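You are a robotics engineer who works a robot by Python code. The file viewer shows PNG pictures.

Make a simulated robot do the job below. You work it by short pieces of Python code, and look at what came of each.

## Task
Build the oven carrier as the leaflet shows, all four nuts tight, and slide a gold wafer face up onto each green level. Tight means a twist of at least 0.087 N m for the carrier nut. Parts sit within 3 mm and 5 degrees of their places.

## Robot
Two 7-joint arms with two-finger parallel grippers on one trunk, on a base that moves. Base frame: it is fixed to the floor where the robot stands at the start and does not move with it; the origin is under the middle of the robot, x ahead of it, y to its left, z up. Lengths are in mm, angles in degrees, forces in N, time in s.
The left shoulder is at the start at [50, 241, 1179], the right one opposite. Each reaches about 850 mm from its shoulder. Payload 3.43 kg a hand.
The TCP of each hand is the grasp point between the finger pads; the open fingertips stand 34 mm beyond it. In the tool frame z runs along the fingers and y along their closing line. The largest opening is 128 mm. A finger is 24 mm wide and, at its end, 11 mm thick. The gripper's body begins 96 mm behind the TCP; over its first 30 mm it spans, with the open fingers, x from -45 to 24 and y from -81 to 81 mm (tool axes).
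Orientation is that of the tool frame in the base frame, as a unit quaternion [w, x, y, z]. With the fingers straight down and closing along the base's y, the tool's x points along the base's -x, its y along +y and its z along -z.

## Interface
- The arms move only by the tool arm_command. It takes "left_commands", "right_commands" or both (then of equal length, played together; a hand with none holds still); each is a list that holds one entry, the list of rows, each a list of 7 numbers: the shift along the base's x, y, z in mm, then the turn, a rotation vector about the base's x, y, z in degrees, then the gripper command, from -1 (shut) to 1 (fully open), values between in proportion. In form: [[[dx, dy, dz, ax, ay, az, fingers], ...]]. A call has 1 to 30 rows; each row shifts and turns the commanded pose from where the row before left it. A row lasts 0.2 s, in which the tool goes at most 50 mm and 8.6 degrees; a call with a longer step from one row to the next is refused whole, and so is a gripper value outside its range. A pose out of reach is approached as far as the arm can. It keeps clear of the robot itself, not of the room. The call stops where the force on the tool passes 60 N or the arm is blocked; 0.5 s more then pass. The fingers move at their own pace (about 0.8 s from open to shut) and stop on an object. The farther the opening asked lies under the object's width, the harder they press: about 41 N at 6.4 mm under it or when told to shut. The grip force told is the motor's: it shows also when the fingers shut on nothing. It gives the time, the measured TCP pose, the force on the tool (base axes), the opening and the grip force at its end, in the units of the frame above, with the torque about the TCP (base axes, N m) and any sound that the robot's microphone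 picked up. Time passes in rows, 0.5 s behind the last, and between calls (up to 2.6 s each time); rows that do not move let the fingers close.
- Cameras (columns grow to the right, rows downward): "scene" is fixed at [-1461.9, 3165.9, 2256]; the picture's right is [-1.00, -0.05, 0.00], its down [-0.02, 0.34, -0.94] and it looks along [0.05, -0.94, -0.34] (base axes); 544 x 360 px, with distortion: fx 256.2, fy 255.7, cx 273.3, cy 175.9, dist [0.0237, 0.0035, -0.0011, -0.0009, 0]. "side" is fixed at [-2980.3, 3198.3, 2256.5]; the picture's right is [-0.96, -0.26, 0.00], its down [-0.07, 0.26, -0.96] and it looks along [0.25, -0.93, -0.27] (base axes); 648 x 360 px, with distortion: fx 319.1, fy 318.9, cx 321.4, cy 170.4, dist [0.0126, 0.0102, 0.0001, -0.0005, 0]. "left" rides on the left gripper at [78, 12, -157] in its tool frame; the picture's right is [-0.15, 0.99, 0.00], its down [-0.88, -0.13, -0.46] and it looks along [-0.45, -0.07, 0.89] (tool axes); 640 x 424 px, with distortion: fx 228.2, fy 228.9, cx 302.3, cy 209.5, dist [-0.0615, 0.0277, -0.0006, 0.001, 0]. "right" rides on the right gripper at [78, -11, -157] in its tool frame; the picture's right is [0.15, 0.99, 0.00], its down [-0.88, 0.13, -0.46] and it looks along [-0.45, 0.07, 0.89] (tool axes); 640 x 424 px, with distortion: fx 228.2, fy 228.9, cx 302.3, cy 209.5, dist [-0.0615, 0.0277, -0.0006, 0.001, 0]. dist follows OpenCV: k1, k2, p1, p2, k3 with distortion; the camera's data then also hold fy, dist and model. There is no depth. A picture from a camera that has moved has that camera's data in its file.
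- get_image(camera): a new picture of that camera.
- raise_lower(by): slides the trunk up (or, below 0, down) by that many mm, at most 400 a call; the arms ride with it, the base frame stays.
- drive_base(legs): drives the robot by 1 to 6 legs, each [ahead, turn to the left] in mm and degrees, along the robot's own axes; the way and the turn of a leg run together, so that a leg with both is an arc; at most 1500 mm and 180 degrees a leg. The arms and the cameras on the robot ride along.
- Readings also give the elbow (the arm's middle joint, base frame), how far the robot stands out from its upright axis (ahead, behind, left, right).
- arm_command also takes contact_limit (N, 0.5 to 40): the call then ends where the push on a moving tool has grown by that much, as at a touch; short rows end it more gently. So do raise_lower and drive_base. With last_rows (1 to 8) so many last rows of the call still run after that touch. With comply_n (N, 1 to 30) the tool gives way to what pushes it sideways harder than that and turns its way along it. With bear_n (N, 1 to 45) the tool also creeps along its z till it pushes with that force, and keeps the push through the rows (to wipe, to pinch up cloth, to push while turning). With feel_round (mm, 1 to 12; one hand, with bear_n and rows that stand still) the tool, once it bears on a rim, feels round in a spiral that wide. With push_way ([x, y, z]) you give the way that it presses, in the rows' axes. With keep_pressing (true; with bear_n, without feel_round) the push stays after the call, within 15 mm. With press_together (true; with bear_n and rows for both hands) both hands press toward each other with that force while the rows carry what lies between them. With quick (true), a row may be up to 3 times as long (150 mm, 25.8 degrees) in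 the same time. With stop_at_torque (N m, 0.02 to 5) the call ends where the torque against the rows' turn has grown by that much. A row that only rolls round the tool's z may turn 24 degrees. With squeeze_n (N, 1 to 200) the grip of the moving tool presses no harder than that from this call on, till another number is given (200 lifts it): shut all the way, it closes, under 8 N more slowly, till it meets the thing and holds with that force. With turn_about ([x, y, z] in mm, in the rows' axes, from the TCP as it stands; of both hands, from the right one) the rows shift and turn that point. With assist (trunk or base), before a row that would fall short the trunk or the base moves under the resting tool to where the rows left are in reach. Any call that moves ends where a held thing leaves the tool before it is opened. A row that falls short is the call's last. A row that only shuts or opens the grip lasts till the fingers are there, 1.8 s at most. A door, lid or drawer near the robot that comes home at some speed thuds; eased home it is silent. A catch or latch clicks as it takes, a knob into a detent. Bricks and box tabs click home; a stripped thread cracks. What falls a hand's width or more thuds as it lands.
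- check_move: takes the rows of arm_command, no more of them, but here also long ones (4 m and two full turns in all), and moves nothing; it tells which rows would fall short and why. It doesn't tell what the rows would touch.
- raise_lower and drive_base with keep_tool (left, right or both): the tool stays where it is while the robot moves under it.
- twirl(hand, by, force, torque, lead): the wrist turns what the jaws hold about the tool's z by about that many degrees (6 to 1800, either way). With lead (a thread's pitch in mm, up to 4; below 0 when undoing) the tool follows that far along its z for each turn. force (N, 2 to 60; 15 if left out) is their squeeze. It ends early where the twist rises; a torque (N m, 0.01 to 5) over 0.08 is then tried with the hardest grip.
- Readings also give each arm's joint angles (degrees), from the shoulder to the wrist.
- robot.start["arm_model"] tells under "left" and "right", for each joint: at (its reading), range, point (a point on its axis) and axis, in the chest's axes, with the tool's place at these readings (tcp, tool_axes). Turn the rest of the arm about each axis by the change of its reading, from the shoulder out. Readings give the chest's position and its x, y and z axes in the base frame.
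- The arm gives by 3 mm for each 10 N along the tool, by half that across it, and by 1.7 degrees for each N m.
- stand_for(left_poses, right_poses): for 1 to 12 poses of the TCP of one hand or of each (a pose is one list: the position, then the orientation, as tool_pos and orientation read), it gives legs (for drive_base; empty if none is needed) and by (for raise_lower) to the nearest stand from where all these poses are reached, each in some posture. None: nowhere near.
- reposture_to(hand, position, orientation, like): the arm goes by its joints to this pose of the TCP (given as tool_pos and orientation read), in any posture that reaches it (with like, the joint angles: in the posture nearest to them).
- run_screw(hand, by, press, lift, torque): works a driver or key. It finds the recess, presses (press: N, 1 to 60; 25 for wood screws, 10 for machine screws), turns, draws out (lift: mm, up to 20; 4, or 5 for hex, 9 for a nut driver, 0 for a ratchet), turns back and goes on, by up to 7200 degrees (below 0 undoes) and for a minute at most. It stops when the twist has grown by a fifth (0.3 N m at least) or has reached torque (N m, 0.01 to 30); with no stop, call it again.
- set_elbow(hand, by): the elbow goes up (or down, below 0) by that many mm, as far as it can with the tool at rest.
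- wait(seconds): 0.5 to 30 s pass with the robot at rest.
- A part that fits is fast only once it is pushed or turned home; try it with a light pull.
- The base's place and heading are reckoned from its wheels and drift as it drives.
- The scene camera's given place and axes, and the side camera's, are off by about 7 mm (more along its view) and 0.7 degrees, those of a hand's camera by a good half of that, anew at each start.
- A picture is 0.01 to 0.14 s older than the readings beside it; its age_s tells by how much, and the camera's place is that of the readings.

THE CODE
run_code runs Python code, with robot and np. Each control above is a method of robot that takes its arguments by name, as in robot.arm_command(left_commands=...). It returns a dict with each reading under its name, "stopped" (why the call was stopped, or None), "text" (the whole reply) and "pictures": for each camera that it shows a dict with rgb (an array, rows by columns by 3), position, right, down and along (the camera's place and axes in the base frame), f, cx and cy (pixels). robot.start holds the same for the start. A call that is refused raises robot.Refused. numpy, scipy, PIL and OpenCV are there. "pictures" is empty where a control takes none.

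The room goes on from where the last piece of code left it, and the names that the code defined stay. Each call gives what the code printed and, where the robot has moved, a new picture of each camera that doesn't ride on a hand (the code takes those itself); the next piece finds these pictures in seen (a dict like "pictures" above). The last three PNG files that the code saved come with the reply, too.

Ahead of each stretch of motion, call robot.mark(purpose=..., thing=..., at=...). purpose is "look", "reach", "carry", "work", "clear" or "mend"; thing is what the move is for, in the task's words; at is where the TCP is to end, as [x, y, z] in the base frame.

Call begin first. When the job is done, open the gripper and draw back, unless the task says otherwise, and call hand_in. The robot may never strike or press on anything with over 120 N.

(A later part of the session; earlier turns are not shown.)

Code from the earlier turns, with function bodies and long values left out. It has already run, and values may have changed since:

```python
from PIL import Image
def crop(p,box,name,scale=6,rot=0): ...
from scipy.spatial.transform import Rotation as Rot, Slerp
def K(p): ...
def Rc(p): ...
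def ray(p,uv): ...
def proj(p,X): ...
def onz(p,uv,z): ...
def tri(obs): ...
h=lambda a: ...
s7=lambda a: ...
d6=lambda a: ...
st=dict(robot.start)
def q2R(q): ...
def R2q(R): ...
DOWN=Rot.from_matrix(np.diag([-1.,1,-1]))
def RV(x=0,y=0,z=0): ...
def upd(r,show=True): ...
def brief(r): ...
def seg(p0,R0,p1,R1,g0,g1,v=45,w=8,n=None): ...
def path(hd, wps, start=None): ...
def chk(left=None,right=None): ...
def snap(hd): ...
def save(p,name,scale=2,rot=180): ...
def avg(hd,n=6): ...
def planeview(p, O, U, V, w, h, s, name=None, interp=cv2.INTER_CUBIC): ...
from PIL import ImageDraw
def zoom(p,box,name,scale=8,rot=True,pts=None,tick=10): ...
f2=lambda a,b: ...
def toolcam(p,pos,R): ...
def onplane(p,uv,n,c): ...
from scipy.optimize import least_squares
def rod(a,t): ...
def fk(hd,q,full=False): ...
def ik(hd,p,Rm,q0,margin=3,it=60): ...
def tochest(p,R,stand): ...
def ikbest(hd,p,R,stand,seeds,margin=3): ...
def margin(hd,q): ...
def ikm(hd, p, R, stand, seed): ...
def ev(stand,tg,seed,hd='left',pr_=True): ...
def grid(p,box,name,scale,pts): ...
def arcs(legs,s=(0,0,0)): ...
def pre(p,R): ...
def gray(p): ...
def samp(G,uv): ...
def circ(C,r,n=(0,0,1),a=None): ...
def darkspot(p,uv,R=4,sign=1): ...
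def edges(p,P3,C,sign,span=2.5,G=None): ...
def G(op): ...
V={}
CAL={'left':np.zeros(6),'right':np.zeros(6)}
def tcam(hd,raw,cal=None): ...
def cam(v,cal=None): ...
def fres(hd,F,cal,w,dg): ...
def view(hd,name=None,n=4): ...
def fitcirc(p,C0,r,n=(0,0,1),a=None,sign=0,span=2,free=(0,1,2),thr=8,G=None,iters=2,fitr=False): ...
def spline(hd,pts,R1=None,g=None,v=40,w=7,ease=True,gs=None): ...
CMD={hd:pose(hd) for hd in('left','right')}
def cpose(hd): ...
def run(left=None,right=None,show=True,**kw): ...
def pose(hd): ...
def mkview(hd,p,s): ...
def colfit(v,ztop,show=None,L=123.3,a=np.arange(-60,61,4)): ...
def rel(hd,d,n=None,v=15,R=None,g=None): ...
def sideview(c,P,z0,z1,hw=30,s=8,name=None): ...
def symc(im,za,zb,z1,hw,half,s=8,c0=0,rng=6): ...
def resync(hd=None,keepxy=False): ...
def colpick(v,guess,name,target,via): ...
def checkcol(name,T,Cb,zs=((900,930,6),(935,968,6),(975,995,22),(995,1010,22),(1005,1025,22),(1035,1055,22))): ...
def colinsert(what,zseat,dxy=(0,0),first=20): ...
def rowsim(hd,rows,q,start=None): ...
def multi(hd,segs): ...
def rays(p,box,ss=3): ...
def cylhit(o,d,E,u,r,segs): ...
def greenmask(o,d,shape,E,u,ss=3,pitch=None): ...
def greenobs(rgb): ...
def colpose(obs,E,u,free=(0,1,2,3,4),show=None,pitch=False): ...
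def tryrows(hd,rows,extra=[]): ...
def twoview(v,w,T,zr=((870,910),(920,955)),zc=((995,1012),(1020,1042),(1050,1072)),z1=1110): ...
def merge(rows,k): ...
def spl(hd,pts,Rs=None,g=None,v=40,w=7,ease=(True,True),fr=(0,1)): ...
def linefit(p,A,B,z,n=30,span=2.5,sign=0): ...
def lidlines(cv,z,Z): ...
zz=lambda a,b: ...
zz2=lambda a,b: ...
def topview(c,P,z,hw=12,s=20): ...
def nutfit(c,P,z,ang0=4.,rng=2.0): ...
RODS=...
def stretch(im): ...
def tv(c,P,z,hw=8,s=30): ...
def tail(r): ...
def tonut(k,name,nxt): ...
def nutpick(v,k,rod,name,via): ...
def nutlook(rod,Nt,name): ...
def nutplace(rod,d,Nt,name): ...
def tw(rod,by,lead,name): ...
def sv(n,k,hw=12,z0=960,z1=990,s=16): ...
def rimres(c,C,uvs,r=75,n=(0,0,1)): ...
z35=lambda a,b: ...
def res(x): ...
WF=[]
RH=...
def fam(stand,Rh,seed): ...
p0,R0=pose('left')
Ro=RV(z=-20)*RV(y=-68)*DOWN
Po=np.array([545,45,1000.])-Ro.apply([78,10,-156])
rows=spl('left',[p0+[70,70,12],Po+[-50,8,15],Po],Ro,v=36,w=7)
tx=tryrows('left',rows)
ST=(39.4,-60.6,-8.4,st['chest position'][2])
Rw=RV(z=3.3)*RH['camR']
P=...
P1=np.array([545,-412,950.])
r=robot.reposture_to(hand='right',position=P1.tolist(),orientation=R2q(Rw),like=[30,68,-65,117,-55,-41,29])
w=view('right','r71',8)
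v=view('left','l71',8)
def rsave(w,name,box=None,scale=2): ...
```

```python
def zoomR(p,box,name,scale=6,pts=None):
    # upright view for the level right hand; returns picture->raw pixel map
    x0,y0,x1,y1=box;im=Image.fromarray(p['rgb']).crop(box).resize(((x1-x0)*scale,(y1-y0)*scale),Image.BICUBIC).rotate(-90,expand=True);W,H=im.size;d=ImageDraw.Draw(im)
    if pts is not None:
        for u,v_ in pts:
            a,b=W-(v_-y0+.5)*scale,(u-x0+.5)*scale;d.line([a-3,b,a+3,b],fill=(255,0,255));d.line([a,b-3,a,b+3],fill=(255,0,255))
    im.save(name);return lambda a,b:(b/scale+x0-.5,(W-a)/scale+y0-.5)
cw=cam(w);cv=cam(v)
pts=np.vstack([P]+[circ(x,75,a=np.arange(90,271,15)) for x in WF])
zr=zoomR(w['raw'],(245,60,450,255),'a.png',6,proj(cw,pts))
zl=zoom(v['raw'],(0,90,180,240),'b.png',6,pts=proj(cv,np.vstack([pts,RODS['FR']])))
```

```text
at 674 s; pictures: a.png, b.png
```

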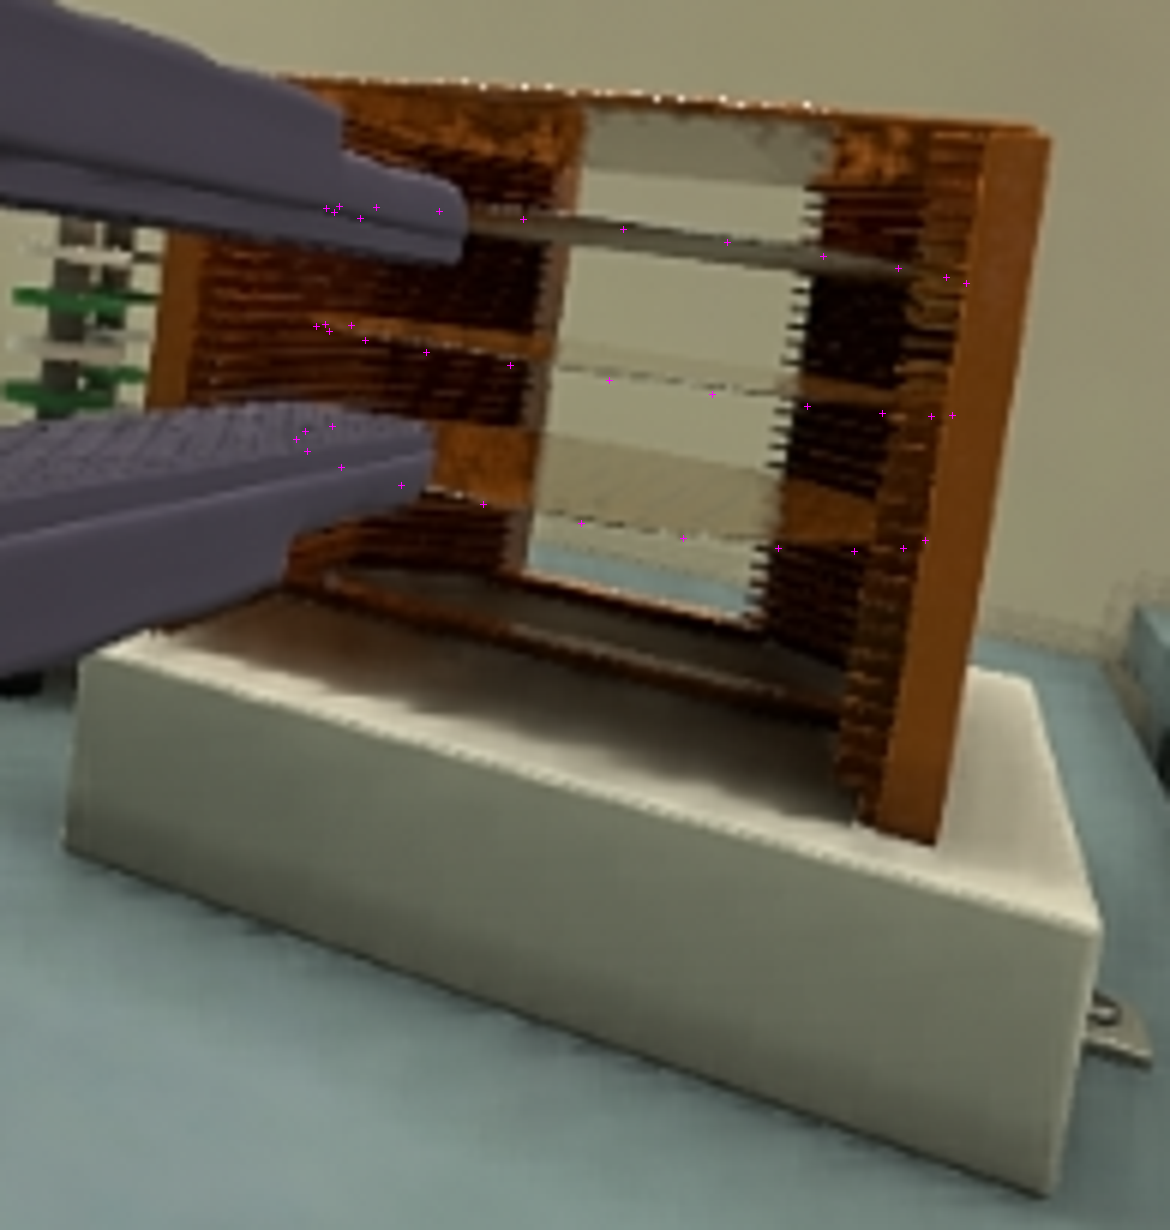

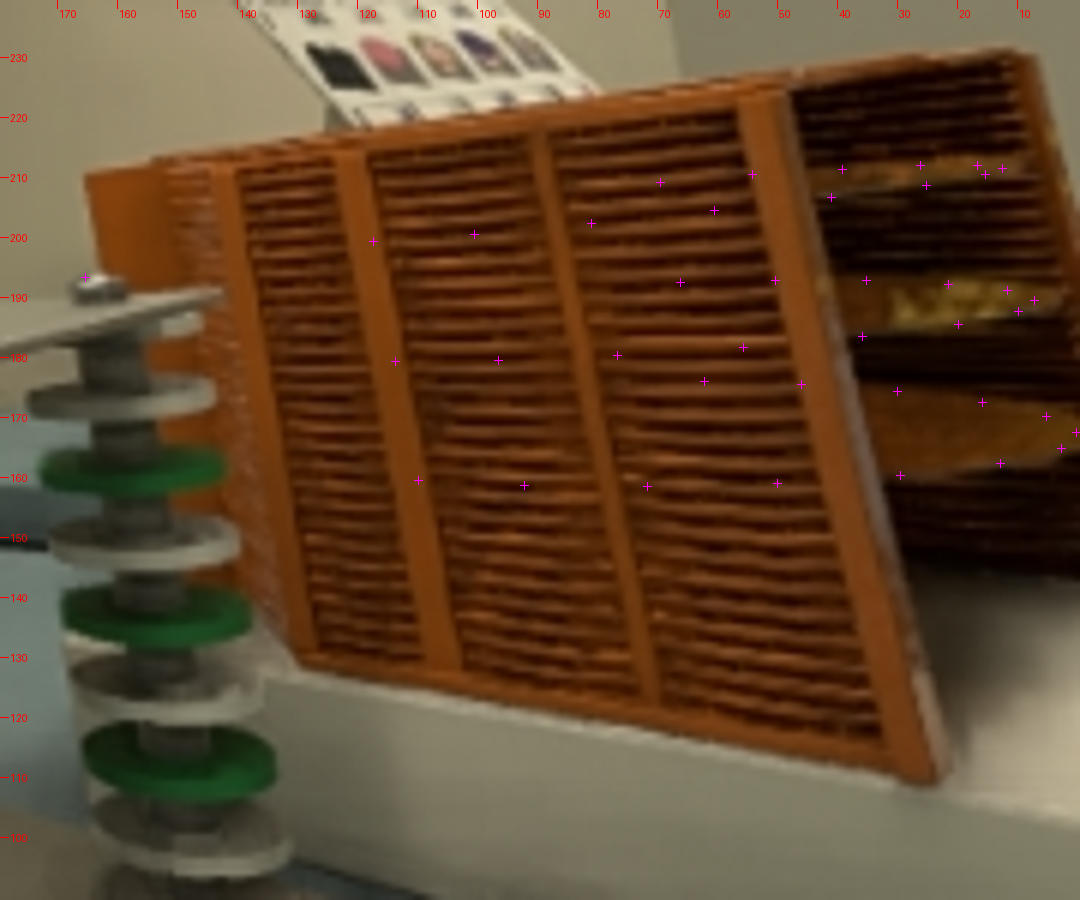

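```python
print('plinth bottom edge',linefit(cw,onz(cw,zr(90,859),820),onz(cw,zr(1030,1190),820),820,span=1.5),onz(cw,zr(63,849),820),onz(cw,zr(1048,1198),820))
print('post R bottom',onz(cw,zr(877,830),866.7),onz(cw,zr(937,846),866.7))
u=np.array([np.cos(np.radians(3.3)),np.sin(np.radians(3.3)),0]);n=np.array([-u[1],u[0],0]);c0=np.array([666.5,-406.5,0])
for nm,uv,dx in[('postR in',(935,480),0),('postR out',(993,480),0),('postL out',(155,320),0),('postL in',(193,320),0),('rear L',(562,300),138),('rear R',(790,450),138)]:
    X=onplane(cw,zr(*uv),u,c0@u+dx);print(nm,X,(X-c0)@n)
Wl2=[[(800,200),(900,191),(1000,176),(1028,164),(960,156),(860,163)],[(835,340),(940,328),(1030,312),(1065,298),(1020,282),(920,276),(830,278)]]
Wr2=[[(550,213),(700,233),(850,258)],[(430,346),(600,372),(720,387),(860,403)],[(460,495),(600,521),(720,538),(850,546)]]
for k in range(3):
    s=least_squares(lambda x:np.r_[rimres(cw,x,[np.array(zr(*p)) for p in Wr2[k]]),rimres(cv,x,[np.array(zl(*p)) for p in Wl2[k]]) if k<2 else [],(x[:2]-WF[0][:2])/4],WF[k]);print(s.x,np.abs(s.fun).max())
# the same plinth edge in the older view, for the heading
c1=cam(V['r2']);print(linefit(c1,onz(c1,f2(545,714),820),onz(c1,f2(800,824),820),820,span=2))
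c1=cam(V['l32']);print(linefit(c1,onz(c1,f2(740,558),820),onz(c1,f2(980,724),820),820,span=2))
```

```text
plinth bottom edge (array([ 648.75, -417.51]), np.float64(-85.43311102688313), np.float64(0.24525115096565311)) [ 642.29 -316.98  820.  ] [ 658.7  -516.04  820.  ]
post R bottom [ 678.26 -479.34  866.7 ] [ 678.99 -489.85  866.7 ]
postR in [ 670.73 -479.86  935.07] -73.48067901112013
postR out [ 671.27 -489.18  936.8 ] -82.8161796509663
postL out [ 661.02 -311.52  941.83] 95.14198289719774
postL in [ 661.61 -321.77  943.19] 84.87554313024752
rear L [ 802.08 -360.52  958.41] 38.09447257350165
rear R [ 806.2  -432.    924.51] -33.50207542963767
[ 726.73 -400.83  974.23] 0.806721572944781
[ 726.29 -399.57  945.76] 0.9163626922222647
[ 729.93 -400.72  917.16] 0.09059422087703303
(array([ 651.23, -420.18]), np.float64(-85.08378777144195), np.float64(0.2550083405558138))
(array([ 727.31, -314.34]), np.float64(-175.14075044532228), np.float64(0.0814797549541893))
at 674 s; pictures: none, as the robot has not moved
```

```python
vr=view('right','r72',6); vl=view('left','l72',6)
rsave(vr,'a.png'); save(vl['raw'],'b.png')
cr=cam(vr); cl=cam(vl)
print(cr['position'],cr['along'],cr['right'],cr['down']); print(cl['position'],cl['along'])
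print(vr['pos'],vr['R'].as_matrix(),vr['op']); print(WF); print(CAL)
print({k:v for k,v in st.items() if k not in('pictures','text')})
```

```text
[ 398.29 -498.78  959.13] [ 0.86  0.51 -0.06] [ 0.01 -0.14 -0.99] [-0.51  0.85 -0.13]
[ 543.59   46.56 1002.08] [ 0.91 -0.41  0.07]
[ 544.3 -411.2  950.1] [[ 0.06  0.    1.  ]
 [-1.    0.    0.06]
 [-0.   -1.    0.  ]] 22.1
[array([ 729.96, -400.88,  973.51]), array([ 730.55, -402.07,  944.42]), array([ 729.64, -400.84,  916.19])]
{'left': array([ 1.18, -2.56,  0.96,  0.1 ,  0.03,  0.12]), 'right': array([ 2.13,  0.81,  4.52, -0.15, -0.24,  0.07])}
{'stopped': None, 'clock': 674.1, 'left_tool_pos': [703.7, -22.4, 1013.7], 'left_orientation': [0.545, 0.146, 0.82, -0.097], 'left_ft_force': [0.1, 0.9, -1.0], 'left_moment': [-0.02, -0.01, -0.05], 'left_opening': 17.4, 'left_grip_force': 0.1, 'left_joint angles': [79.6, 42.9, -89.3, 105.8, -163.3, 53.1, -102.8], 'left_elbow': [387.7, 329.3, 1131.2], 'right_tool_pos': [544.3, -411.2, 950.1], 'right_orientation': [0.517, -0.513, 0.485, -0.485], 'right_ft_force': [-0.1, 0.5, 0.1], 'right_moment': [-0.02, 0.0, 0.02], 'right_opening': 22.1, 'right_grip_force': 0.0, 'right_joint angles': [26.8, 67.2, -62.2, 115.5, -57.9, -40.4, 29.8], 'right_elbow': [82.0, -591.9, 1054.7], 'trunk travel left (down, up)': [-344.0, 57.0], 'robot x, y, heading': [38.3, -59.8, -8.3], 'stands out': [691.0, 280.0, 497.0, 589.0], 'chest position': [40.5, -60.3, 1174.0], 'chest axes': [[0.9893, -0.1462, -0.0001], [0.1462, 0.9893, -0.0001], [0.0001, 0.0, 1.0]], 'arm_model': {'left': {'at': [116.35, -5.37, 78.72, 98.73, 61.75, 98.37, 81.85], 'range': [[-66.0, 170.0], [-23.0, 147.0], [-147.0, 147.0], [2.0, 144.0], [-164.0, 164.0], [-115.0, 115.0], [-172.0, 172.0]], 'point': [[50.0, 176.8, 0.0], [50.0, 241.2, 0.0],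 [133.0, 232.4, 41.1], [326.5, 231.7, 141.3], [330.7, 326.8, 164.8], [302.2, 526.5, 194.7], [302.2, 526.6, 139.7]], 'axis': [[0.0, -1.0, 0.0], [-0.4438, 0.0, 0.8961], [-0.8922, 0.0936, -0.4419], [-0.4517, -0.1948, 0.8707], [0.1398, -0.9793, -0.1465], [-0.99, -0.1412, -0.0015], [-0.0013, -0.0011, 1.0]], 'slides': [False, False, False, False, False, False, False], 'tcp': [302.5, 526.8, -41.3], 'tool_axes': [[-1.0, 0.0007, -0.0013], [0.0007, 1.0, 0.0011], [0.0013, 0.0011, -1.0]]}, 'right': {'at': [88.75, 34.52, -60.99, 118.96, -76.37, 114.96, -92.8], 'range': [[-66.0, 170.0], [-23.0, 147.0], [-147.0, 147.0], [2.0, 144.0], [-164.0, 164.0], [-115.0, 115.0], [-172.0, 172.0]], 'point': [[50.0, -176.7, 0.0], [50.0, -241.1, 0.0], [126.6, -293.8, -1.7], [315.5, -402.4, 3.9], [339.0, -318.5, 48.8], [348.0, -133.9, 135.2], [348.0, -133.8, 80.2]], 'axis': [[0.0, -1.0, 0.0], [-0.0219, 0.0, -0.9998], [0.8238, -0.5666, -0.018], [-0.2556, -0.3996, 0.8803], [0.044, 0.9048, 0.4235], [-0.9988, 0.0486, -0.0002], [0.0003, 0.0017, -1.0]], 'slides': [False, False, False, False, False, False, False], 'tcp': [348.1, -133.5, -100.8], 'tool_axes': [[-1.0, -0.0002, -0.0003], [-0.0002, 1.0, 0.0017], [0.0003, 0.0017, -1.0]]}}, "left joints allow a turn about the tool's z of": [70.0, -290.0], "right joints allow a turn about the tool's z of": [310.0, -20.0], 'left_mean force': [-0.13, -0.18, 0.05], 'right_mean force': [-0.05, 0.04, 0.0], 'stopped in row 4 (left hand)': 'the held thing left the tool; the commanded pose is now the measured one', 'stopped in row 5 (left hand)': "the force on the tool changed by as much as was asked; the commanded pose now lies on the row's line, as far along as the tool got", 'stopped in row 6 (left hand)': "the force on the tool changed by as much as was asked; the commanded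 pose now lies on the row's line, as far along as the tool got", 'left hand out of reach, approached as far as the arm can': 'row 23 (row 23: joint 1, 2 at its end (1 is at the shoulder); short by 37.0 mm and 0.0 degrees)', 'a touch in row 7; it went on from row 8': '', 'stopped in row 10 (left hand)': "the force on the tool changed by as much as was asked; the commanded pose now lies on the row's line, as far along as the tool got", 'stopped in row 8 (left hand)': "the force on the tool changed by as much as was asked; the commanded pose now lies on the row's line, as far along as the tool got", 'fingers rolled': 880.0, 'strokes': 7}
at 674 s; pictures: a.png, b.png
```

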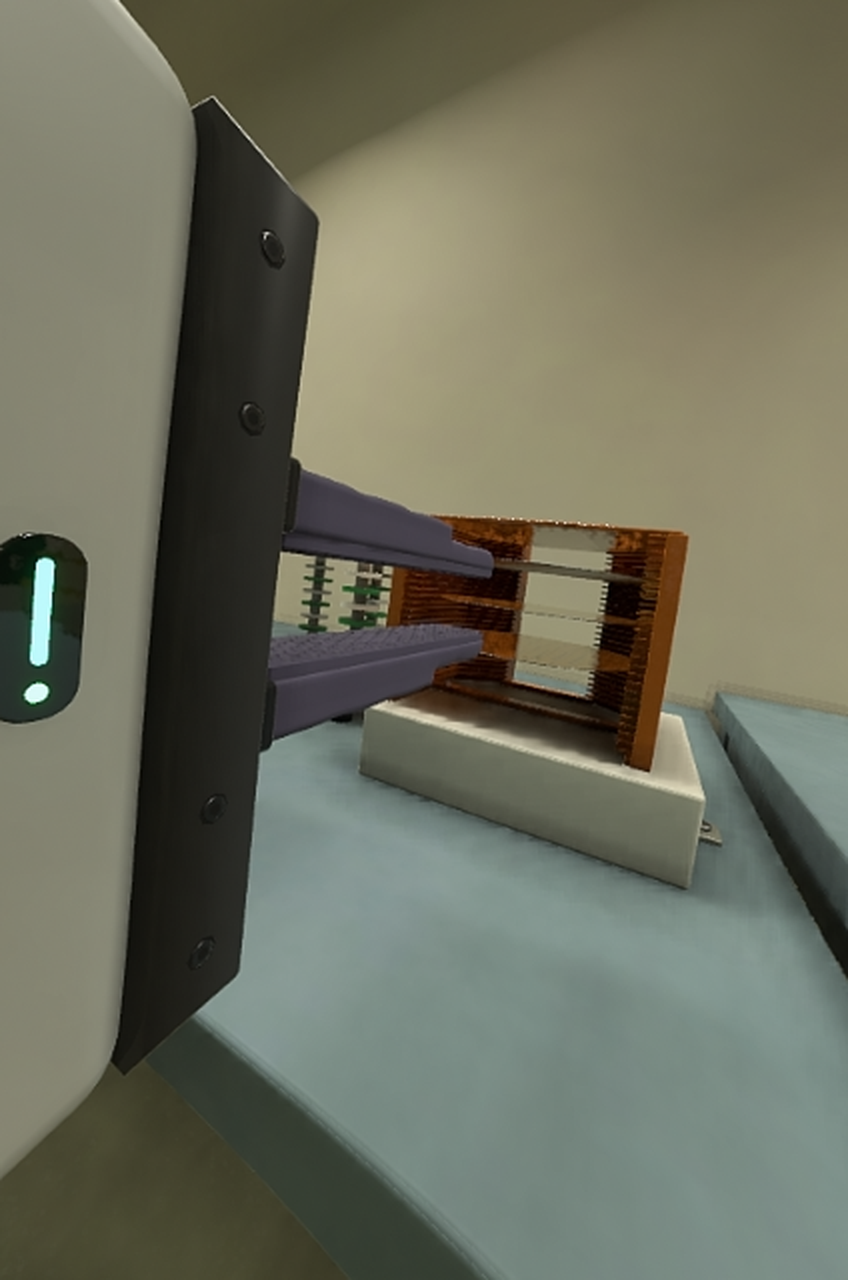

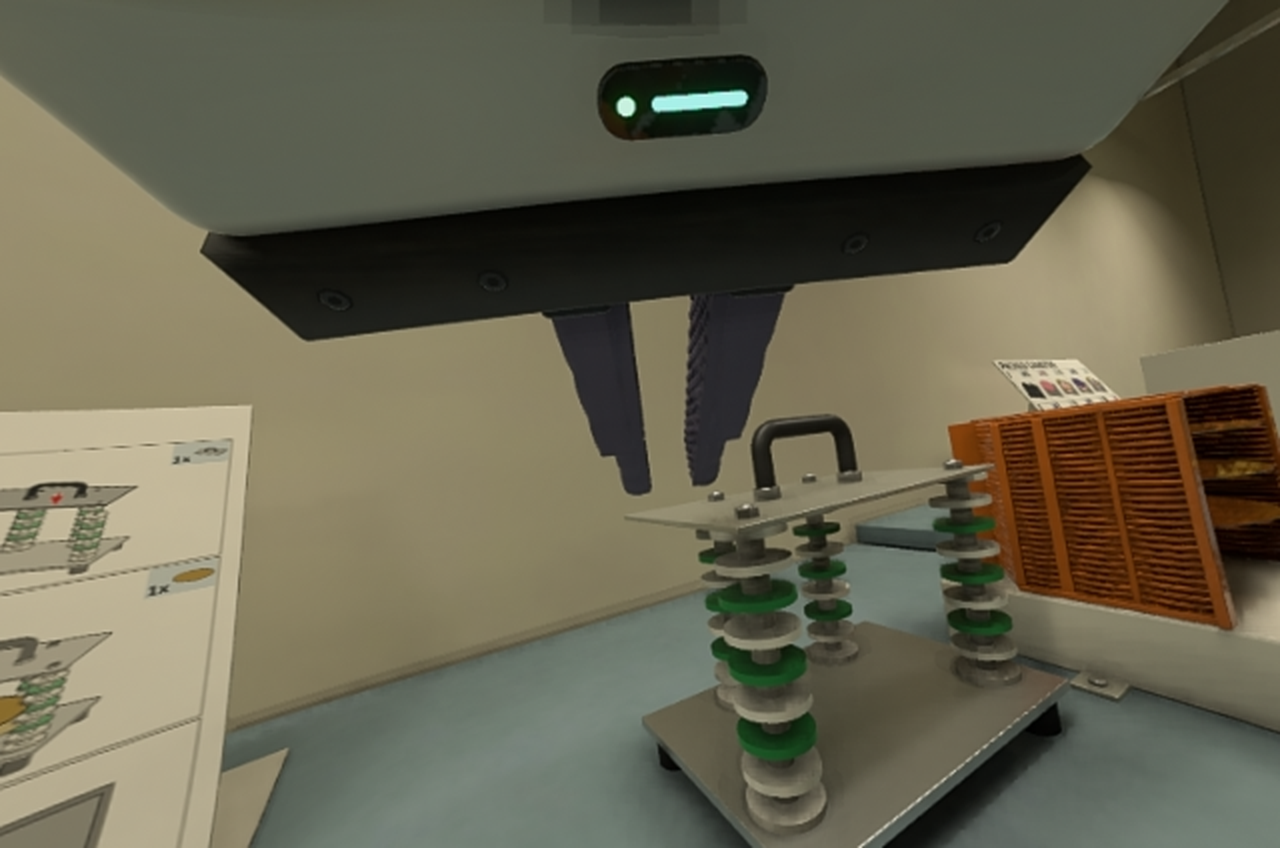

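```python
uv=proj(cr,[[655,-480,870],[655,-320,870],[655,-480,1000],[655,-320,1000],[800,-400,1000]]);print(uv)
box=(250,75,395,235)
mp=zoomR(cr,box,'a.png',8)
pts=np.vstack([proj(cr,circ(np.array([729,-400.7,z]),75,(0,0,1),np.arange(0,360,10))) for z in (916.8,945.2,973.8)])
zoomR(cr,box,'b.png',8,pts)
zoom(cl,(0,170,180,330),'c.png') if False else None
```

```text
[[386.56 109.98]
 [349.65 232.46]
 [262.58  90.22]
 [256.07 220.96]
 [273.49 136.18]]
at 674 s; pictures: a.png, b.png
```

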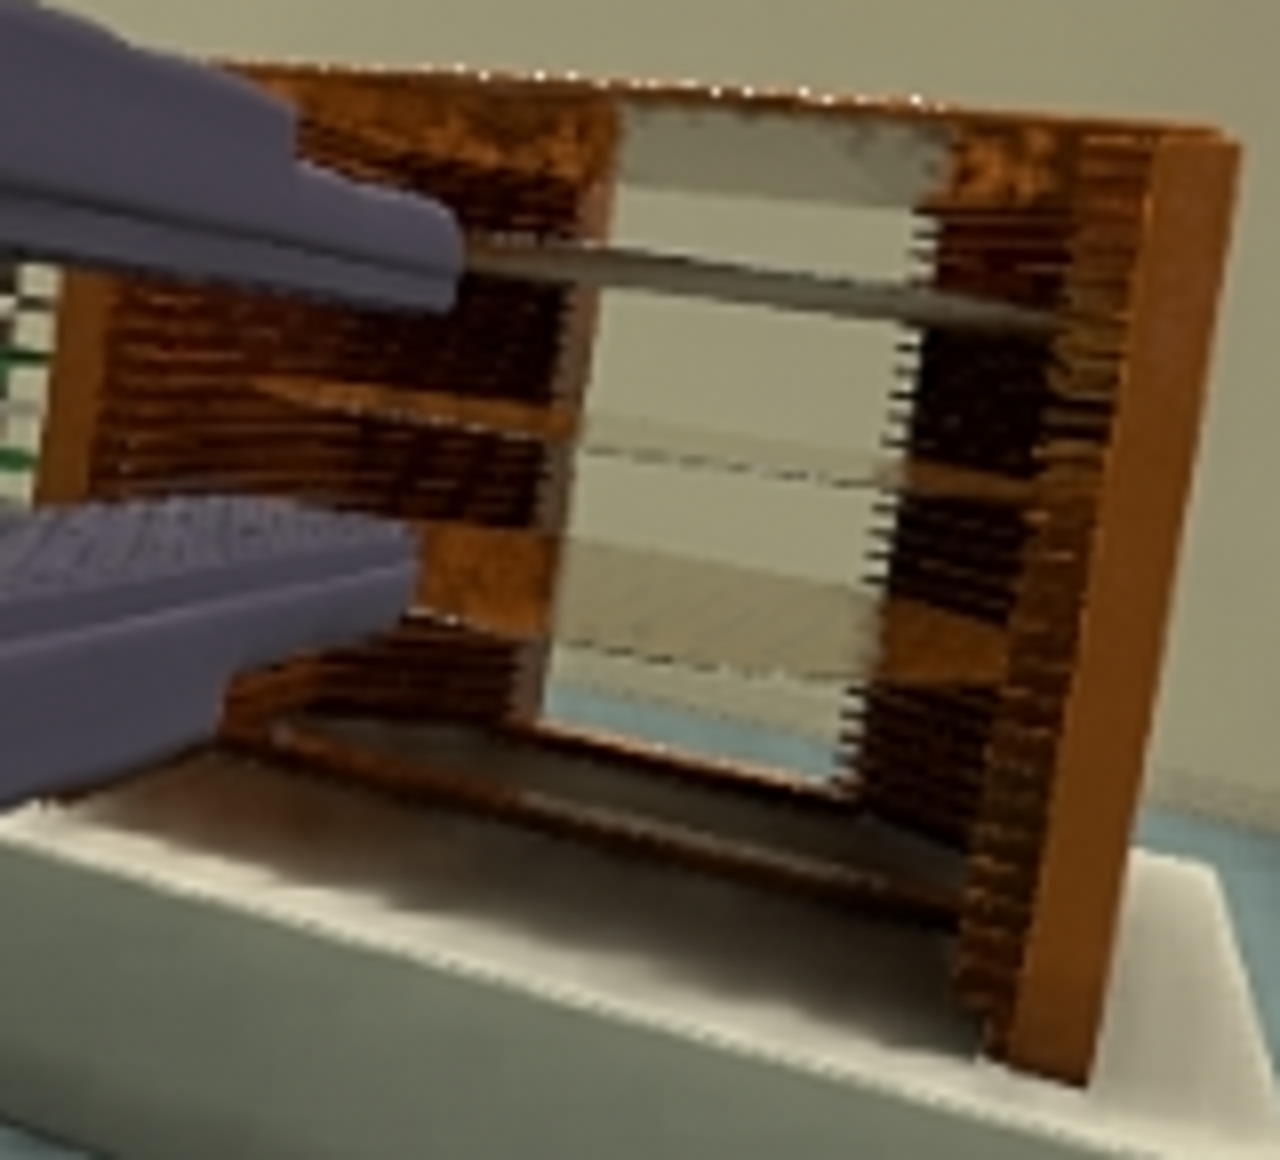

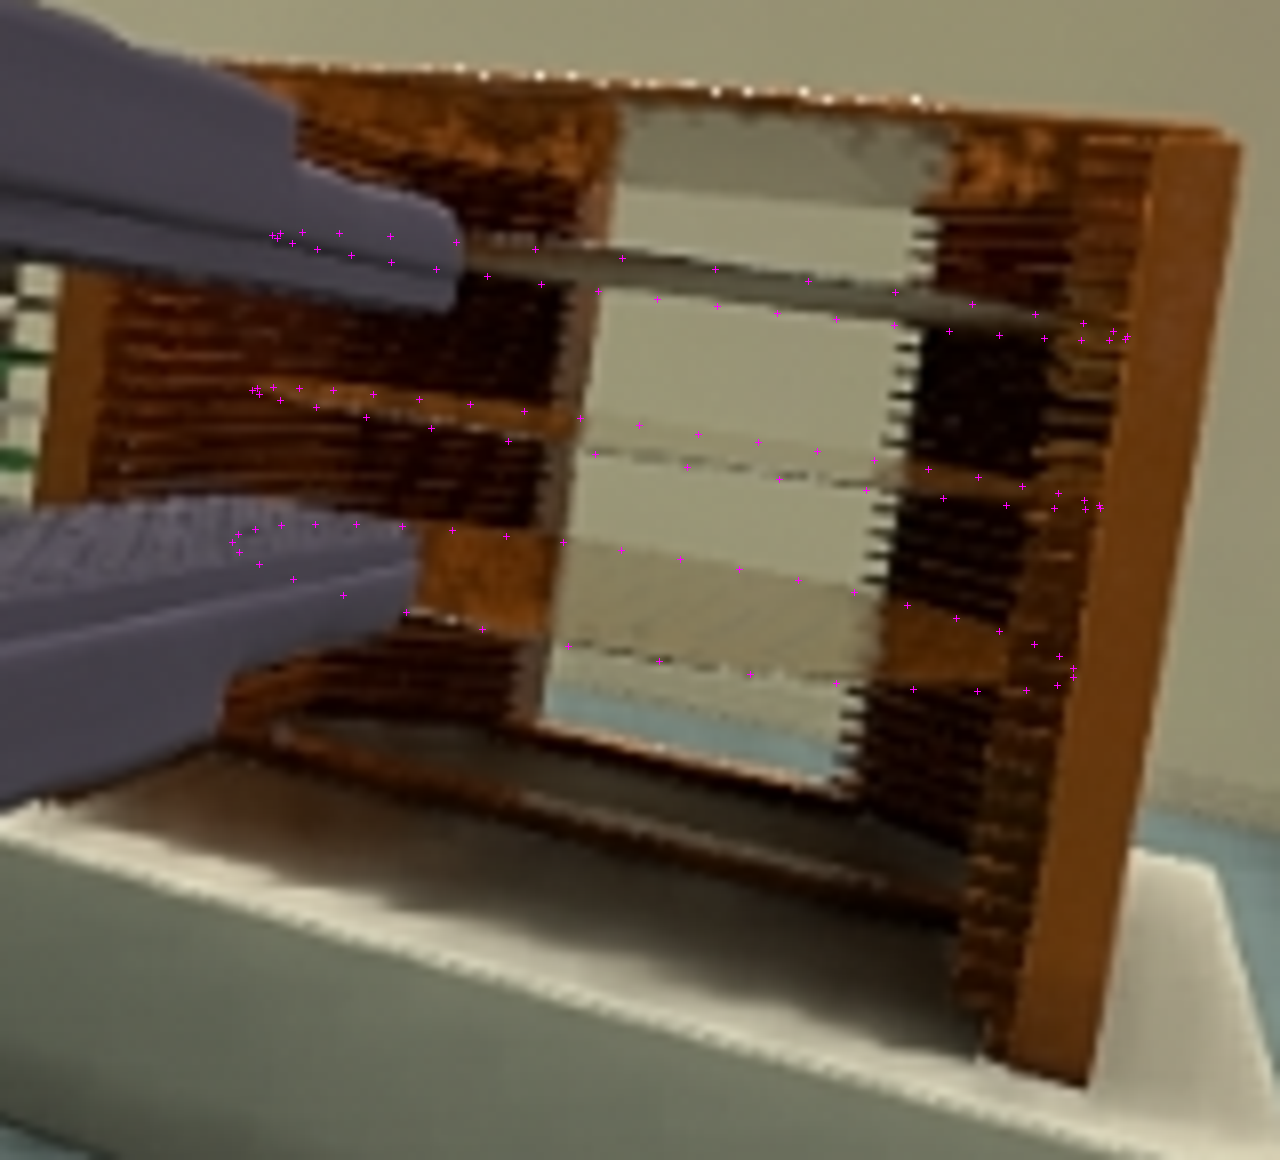

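```python
hdg=4.15; uC=np.array([np.cos(np.radians(hdg)),np.sin(np.radians(hdg)),0]); vC=np.array([-uC[1],uC[0],0])
Rw=RV(z=hdg)*RH['camR']
W1=np.array([729,-400.7,917.2])
pa=W1-121*uC
rows=spl('right',[pa-30*uC+[0,0,4],pa],Rw,G(14),v=25)
print(len(rows),tryrows('right',rows,[list(32*uC)+[0,0,0,G(14)]]))
robot.mark(purpose='reach',thing='gold wafer (lowest in the cassette)',at=list(map(float,W1-89*uC)))
r=run(right=rows)
vr=view('right','r73',6); vl=view('left','l73',6); cr=cam(vr); cl=cam(vl)
rsave(vr,'a.png'); save(vl['raw'],'c.png')
pts=np.vstack([proj(cr,circ(np.array([729,-400.7,z]),75,(0,0,1),np.arange(0,360,10))) for z in (917.1,945.7,974.2)])
print(pts.min(0),pts.max(0))
box=(int(pts[:,0].min())-25,int(pts[:,1].min())-15,int(pts[:,0].max())+45,int(pts[:,1].max())+15);print(box)
mp=zoomR(cr,box,'b.png',7,pts)
```

```text
6 every row is in reach
t 675.6 stopped: None
  right [607.9, -409.5, 917.9] err [-0.42 -0.04  0.7 ] [ 0.19 -0.39 -0.31] F [0.2, -0.3, 0.1] M [-0.04, -0.04, 0.02] op 14.4 gf 0.2
[239.9   90.61] [311.98 226.11]
(214, 75, 356, 241)
at 676 s; pictures: scene, side, a.png, c.png, b.png
```

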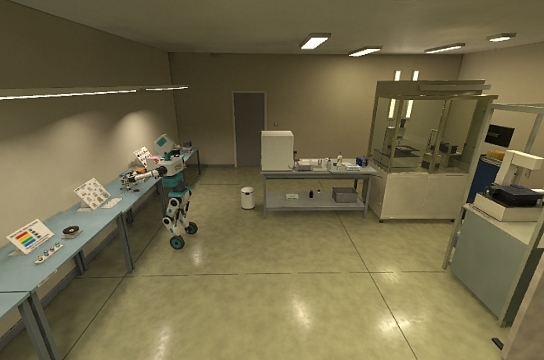

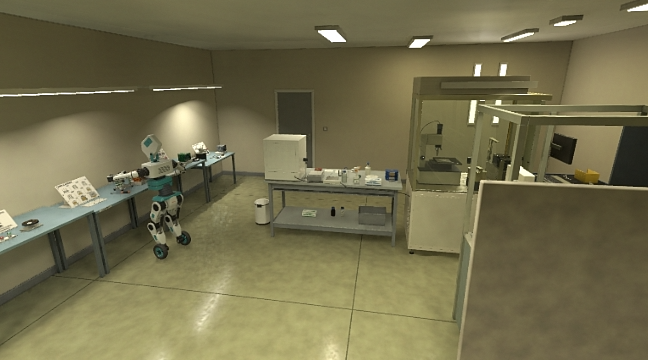

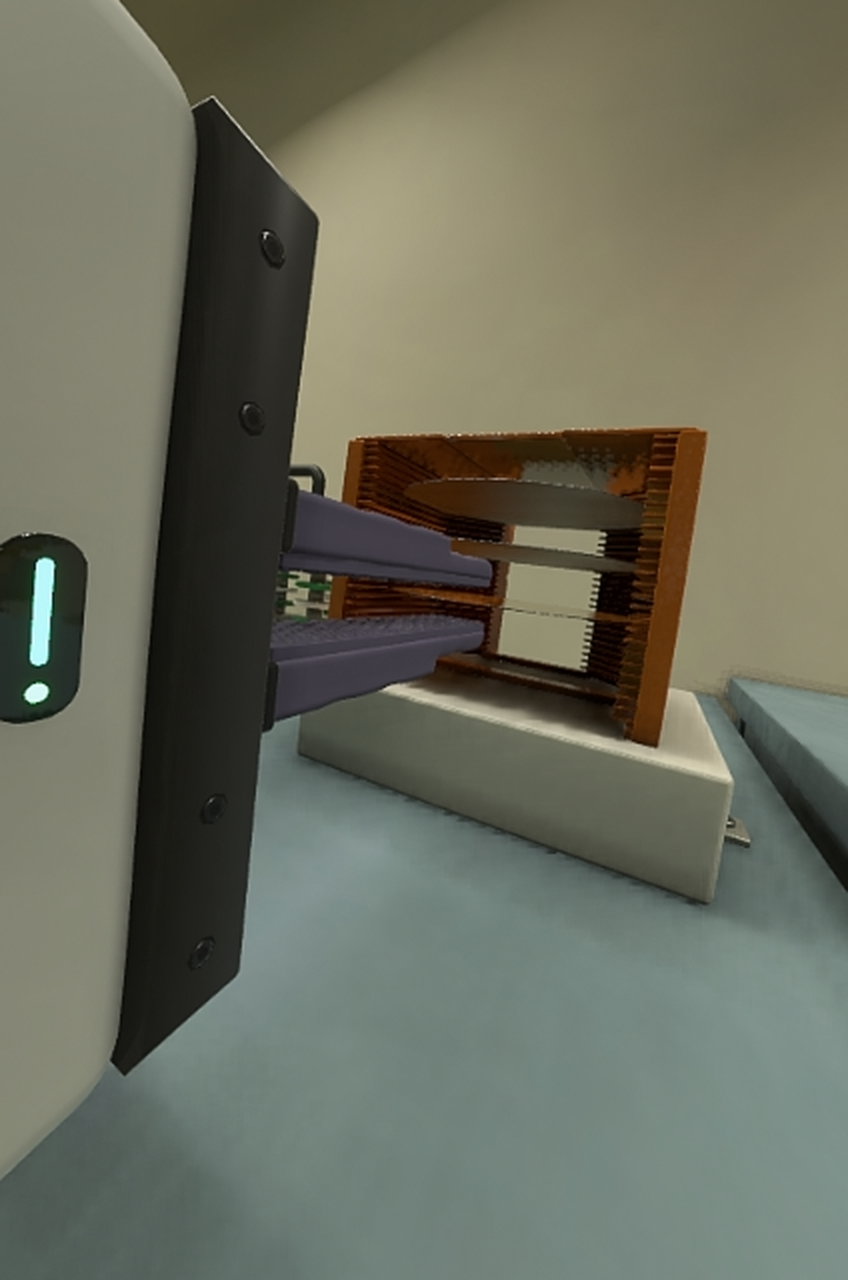

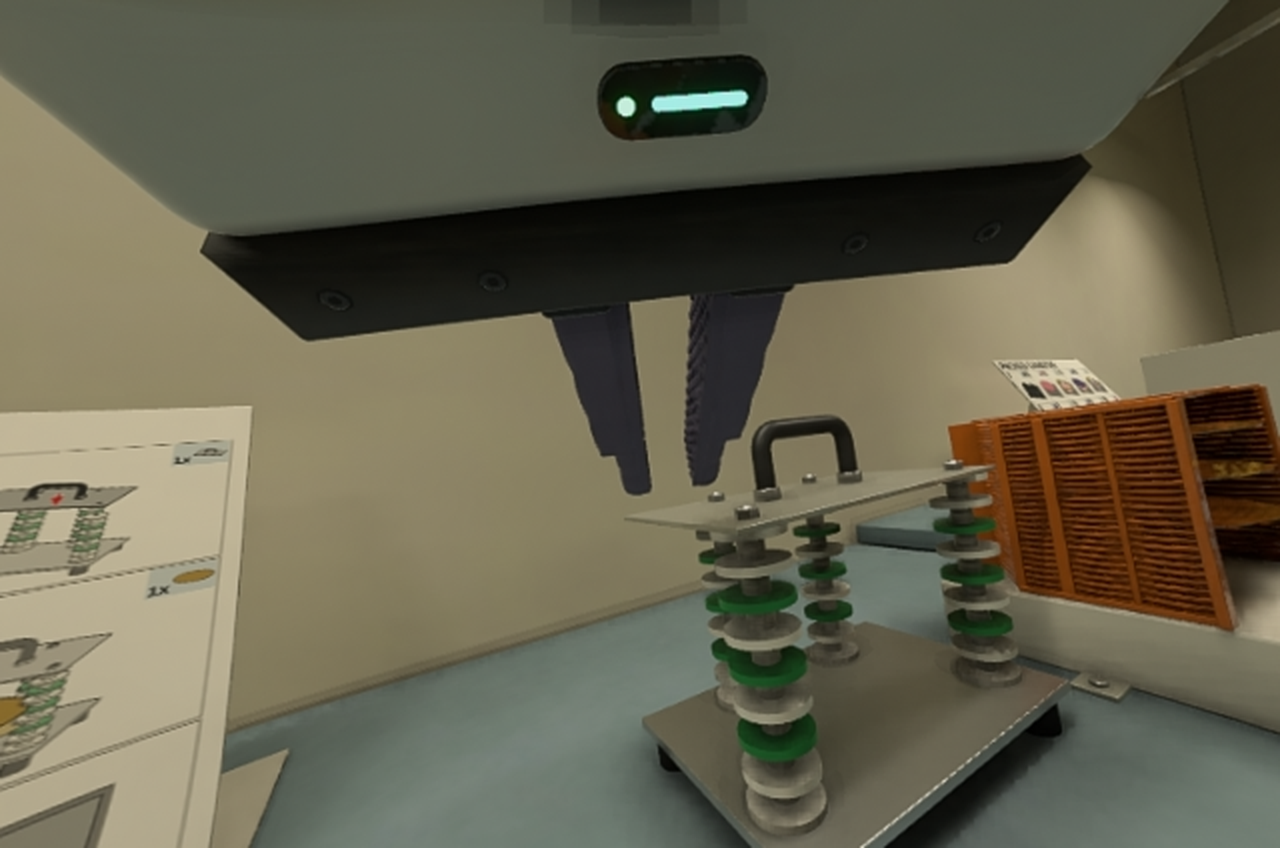

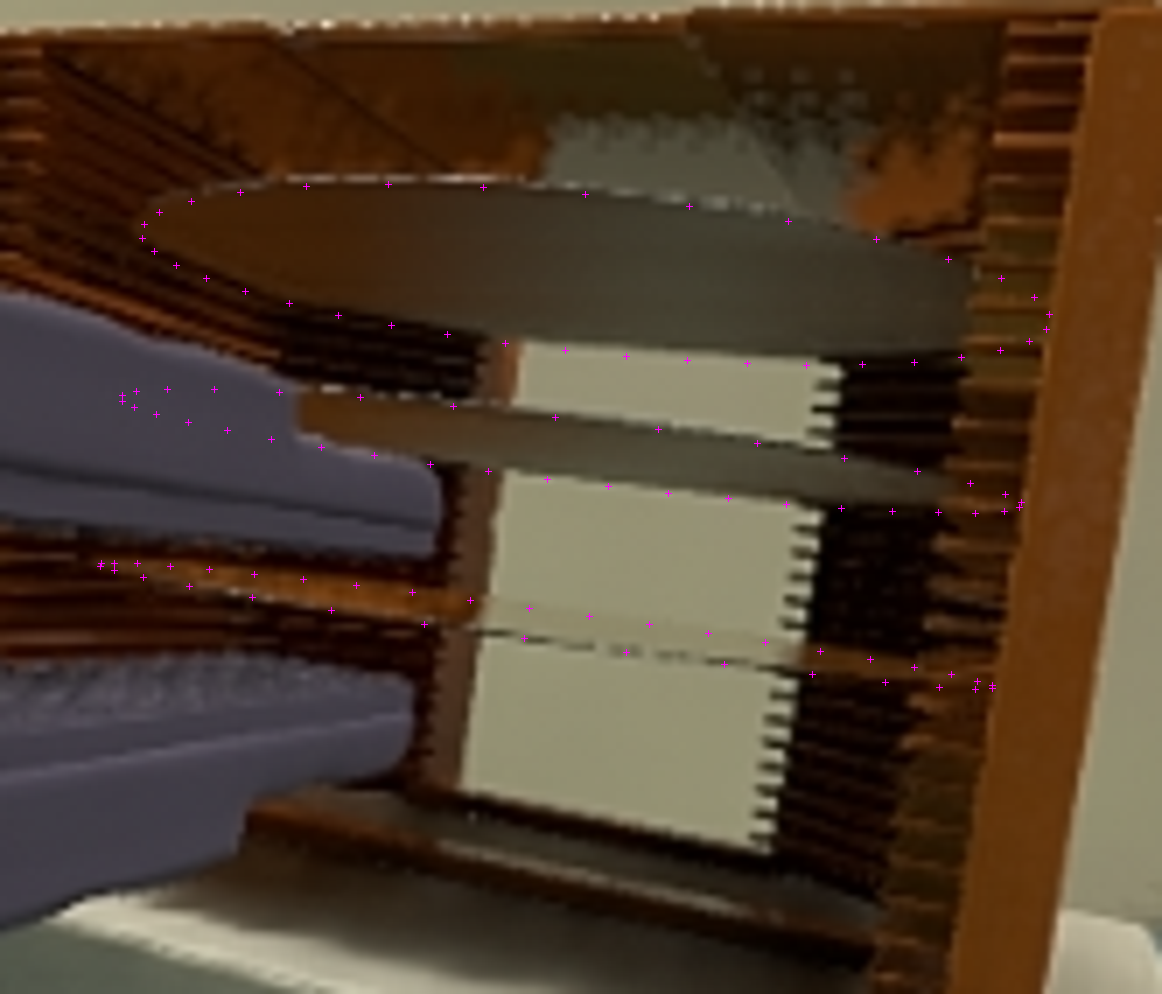

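```python
mp=zoomR(cr,box,'b.png',7)
# hand-picked rim points (zoomed picture)
from scipy.optimize import least_squares
from scipy.ndimage import map_coordinates
def prof(c,uv,nrm,hw=3,step=.1,along=1.5):
    t=np.array([-nrm[1],nrm[0]]);s=np.arange(-hw,hw+1e-6,step);im=c['rgb'].astype(float);o=0
    A=np.linspace(-along,along,7)
    for a in A:
        P=uv+s[:,None]*nrm+a*t
        o=o+np.stack([map_coordinates(im[...,k],[P[:,1],P[:,0]],order=1) for k in range(3)],1)
    return s,o/len(A)
def rimedges(c,C,angs,r=75,n=(0,0,1),hw=2.5,mode='edge'):
    out=[]
    for a in angs:
        P=proj(c,circ(np.array(C,float),r,n,np.array([a-1,a,a+1.])));t=P[2]-P[0];t/=np.linalg.norm(t);nr=np.array([t[1],-t[0]])
        s,o=prof(c,P[1],nr,hw)
        if mode=='edge':
            g=np.linalg.norm(o[10:]-o[:-10],axis=1);sm=s[5:-5];k=np.argmax(g);w=np.clip(g-.6*g[k],0,None);off=(w*sm).sum()/w.sum();q=g[k]
        else:
            l=o.sum(1)*(1 if mode=='bright' else -1);g=l[12:-12]-.5*(l[:-24]+l[24:]);sm=s[12:-12];k=np.argmax(g);w=np.clip(g-.5*g[k],0,None);off=(w*sm).sum()/(w.sum()+1e-9);q=g[k]
        out.append((a,P[1]+off*nr,off,q))
    return out
print(circ(np.zeros(3),1,(0,0,1),np.array([0,90.])))
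for z in (975,946.3,917.7):
    E=rimedges(cr,[729,-400.7,z],np.arange(0,360,10))
    print(z,[(int(a),round(o,1),int(q)) for a,_,o,q in E])
T=lambda P:vr['pos']+vr['R'].apply(np.array(P,float))
fp=np.array([[x,y,z] for x in(12,-12) for y in(-7.2,0,7.2) for z in(34,20,0,-20)])
b2=(255,120,325,215)
zoomR(cr,b2,'a.png',13,np.vstack([proj(cr,T(fp)),proj(cr,circ(np.array([729,-400.7,917.7]),75,(0,0,1),np.arange(0,360,10)))]))
```

```text
[[1. 0. 0.]
 [0. 1. 0.]]
975 [(0, np.float64(-0.8), 86), (10, np.float64(-0.6), 78), (20, np.float64(-0.4), 84), (30, np.float64(-0.3), 13), (40, np.float64(-0.4), 48), (50, np.float64(-0.6), 30), (60, np.float64(-0.5), 29), (70, np.float64(-0.1), 27), (80, np.float64(-0.7), 27), (90, np.float64(-0.9), 28), (100, np.float64(-0.8), 27), (110, np.float64(-0.2), 24), (120, np.float64(1.1), 14), (130, np.float64(1.0), 13), (140, np.float64(1.6), 24), (150, np.float64(1.1), 23), (160, np.float64(0.4), 46), (170, np.float64(0.3), 99), (180, np.float64(-0.1), 92), (190, np.float64(0.2), 134), (200, np.float64(-0.2), 62), (210, np.float64(-0.5), 38), (220, np.float64(0.1), 22), (230, np.float64(-0.0), 19), (240, np.float64(1.1), 25), (250, np.float64(1.4), 21), (260, np.float64(-0.5), 8), (270, np.float64(-0.3), 25), (280, np.float64(-0.1), 20), (290, np.float64(1.2), 19), (300, np.float64(-0.3), 43), (310, np.float64(0.0), 30), (320, np.float64(-1.0), 39), (330, np.float64(-1.0), 36), (340, np.float64(-0.3), 92), (350, np.float64(-0.4), 101)]
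946.3 [(0, np.float64(-0.1), 101), (10, np.float64(-0.1), 107), (20, np.float64(-0.1), 114), (30, np.float64(0.0), 22), (40, np.float64(0.7), 32), (50, np.float64(-0.5), 53), (60, np.float64(-1.3), 61), (70, np.float64(-1.9), 1), (80, np.float64(-1.7), 1), (90, np.float64(-1.3), 1), (100, np.float64(-1.7), 1), (110, np.float64(-1.9), 1), (120, np.float64(-1.9), 1), (130, np.float64(1.7), 1), (140, np.float64(-0.4), 2), (150, np.float64(-0.7), 1), (160, np.float64(1.8), 10), (170, np.float64(1.6), 72), (180, np.float64(1.2), 55), (190, np.float64(0.4), 85), (200, np.float64(-0.1), 114), (210, np.float64(0.1), 77), (220, np.float64(0.2), 88), (230, np.float64(-0.3), 44), (240, np.float64(-0.4), 43), (250, np.float64(0.9), 29), (260, np.float64(-1.5), 24), (270, np.float64(-0.1), 19), (280, np.float64(-1.5), 26), (290, np.float64(0.4), 47), (300, np.float64(-0.1), 53), (310, np.float64(-0.3), 31), (320, np.float64(-0.8), 41), (330, np.float64(-0.3), 41), (340, np.float64(0.2), 100), (350, np.float64(0.0), 101)]
917.7 [(0, np.float64(-0.4), 7), (10, np.float64(-0.4), 7), (20, np.float64(-0.5), 15), (30, np.float64(0.1), 11), (40, np.float64(-0.5), 50), (50, np.float64(-0.5), 50), (60, np.float64(-0.5), 45), (70, np.float64(-0.4), 44), (80, np.float64(-0.2), 47), (90, np.float64(-0.4), 53), (100, np.float64(0.1), 52), (110, np.float64(0.4), 47), (120, np.float64(0.4), 31), (130, np.float64(0.1), 26), (140, np.float64(0.4), 40), (150, np.float64(1.6), 51), (160, np.float64(-1.6), 38), (170, np.float64(-0.8), 66), (180, np.float64(-0.6), 67), (190, np.float64(-0.6), 70), (200, np.float64(-1.4), 73), (210, np.float64(-1.4), 48), (220, np.float64(-0.3), 80), (230, np.float64(-0.3), 54), (240, np.float64(-0.1), 48), (250, np.float64(0.6), 29), (260, np.float64(1.0), 22), (270, np.float64(1.8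), 22), (280, np.float64(-1.0), 16), (290, np.float64(-1.7), 29), (300, np.float64(1.3), 23), (310, np.float64(0.9), 40), (320, np.float64(-0.5), 39), (330, np.float64(-0.5), 44), (340, np.float64(-0.4), 25), (350, np.float64(-0.4), 9)]
at 676 s; pictures: b.png, a.png
```

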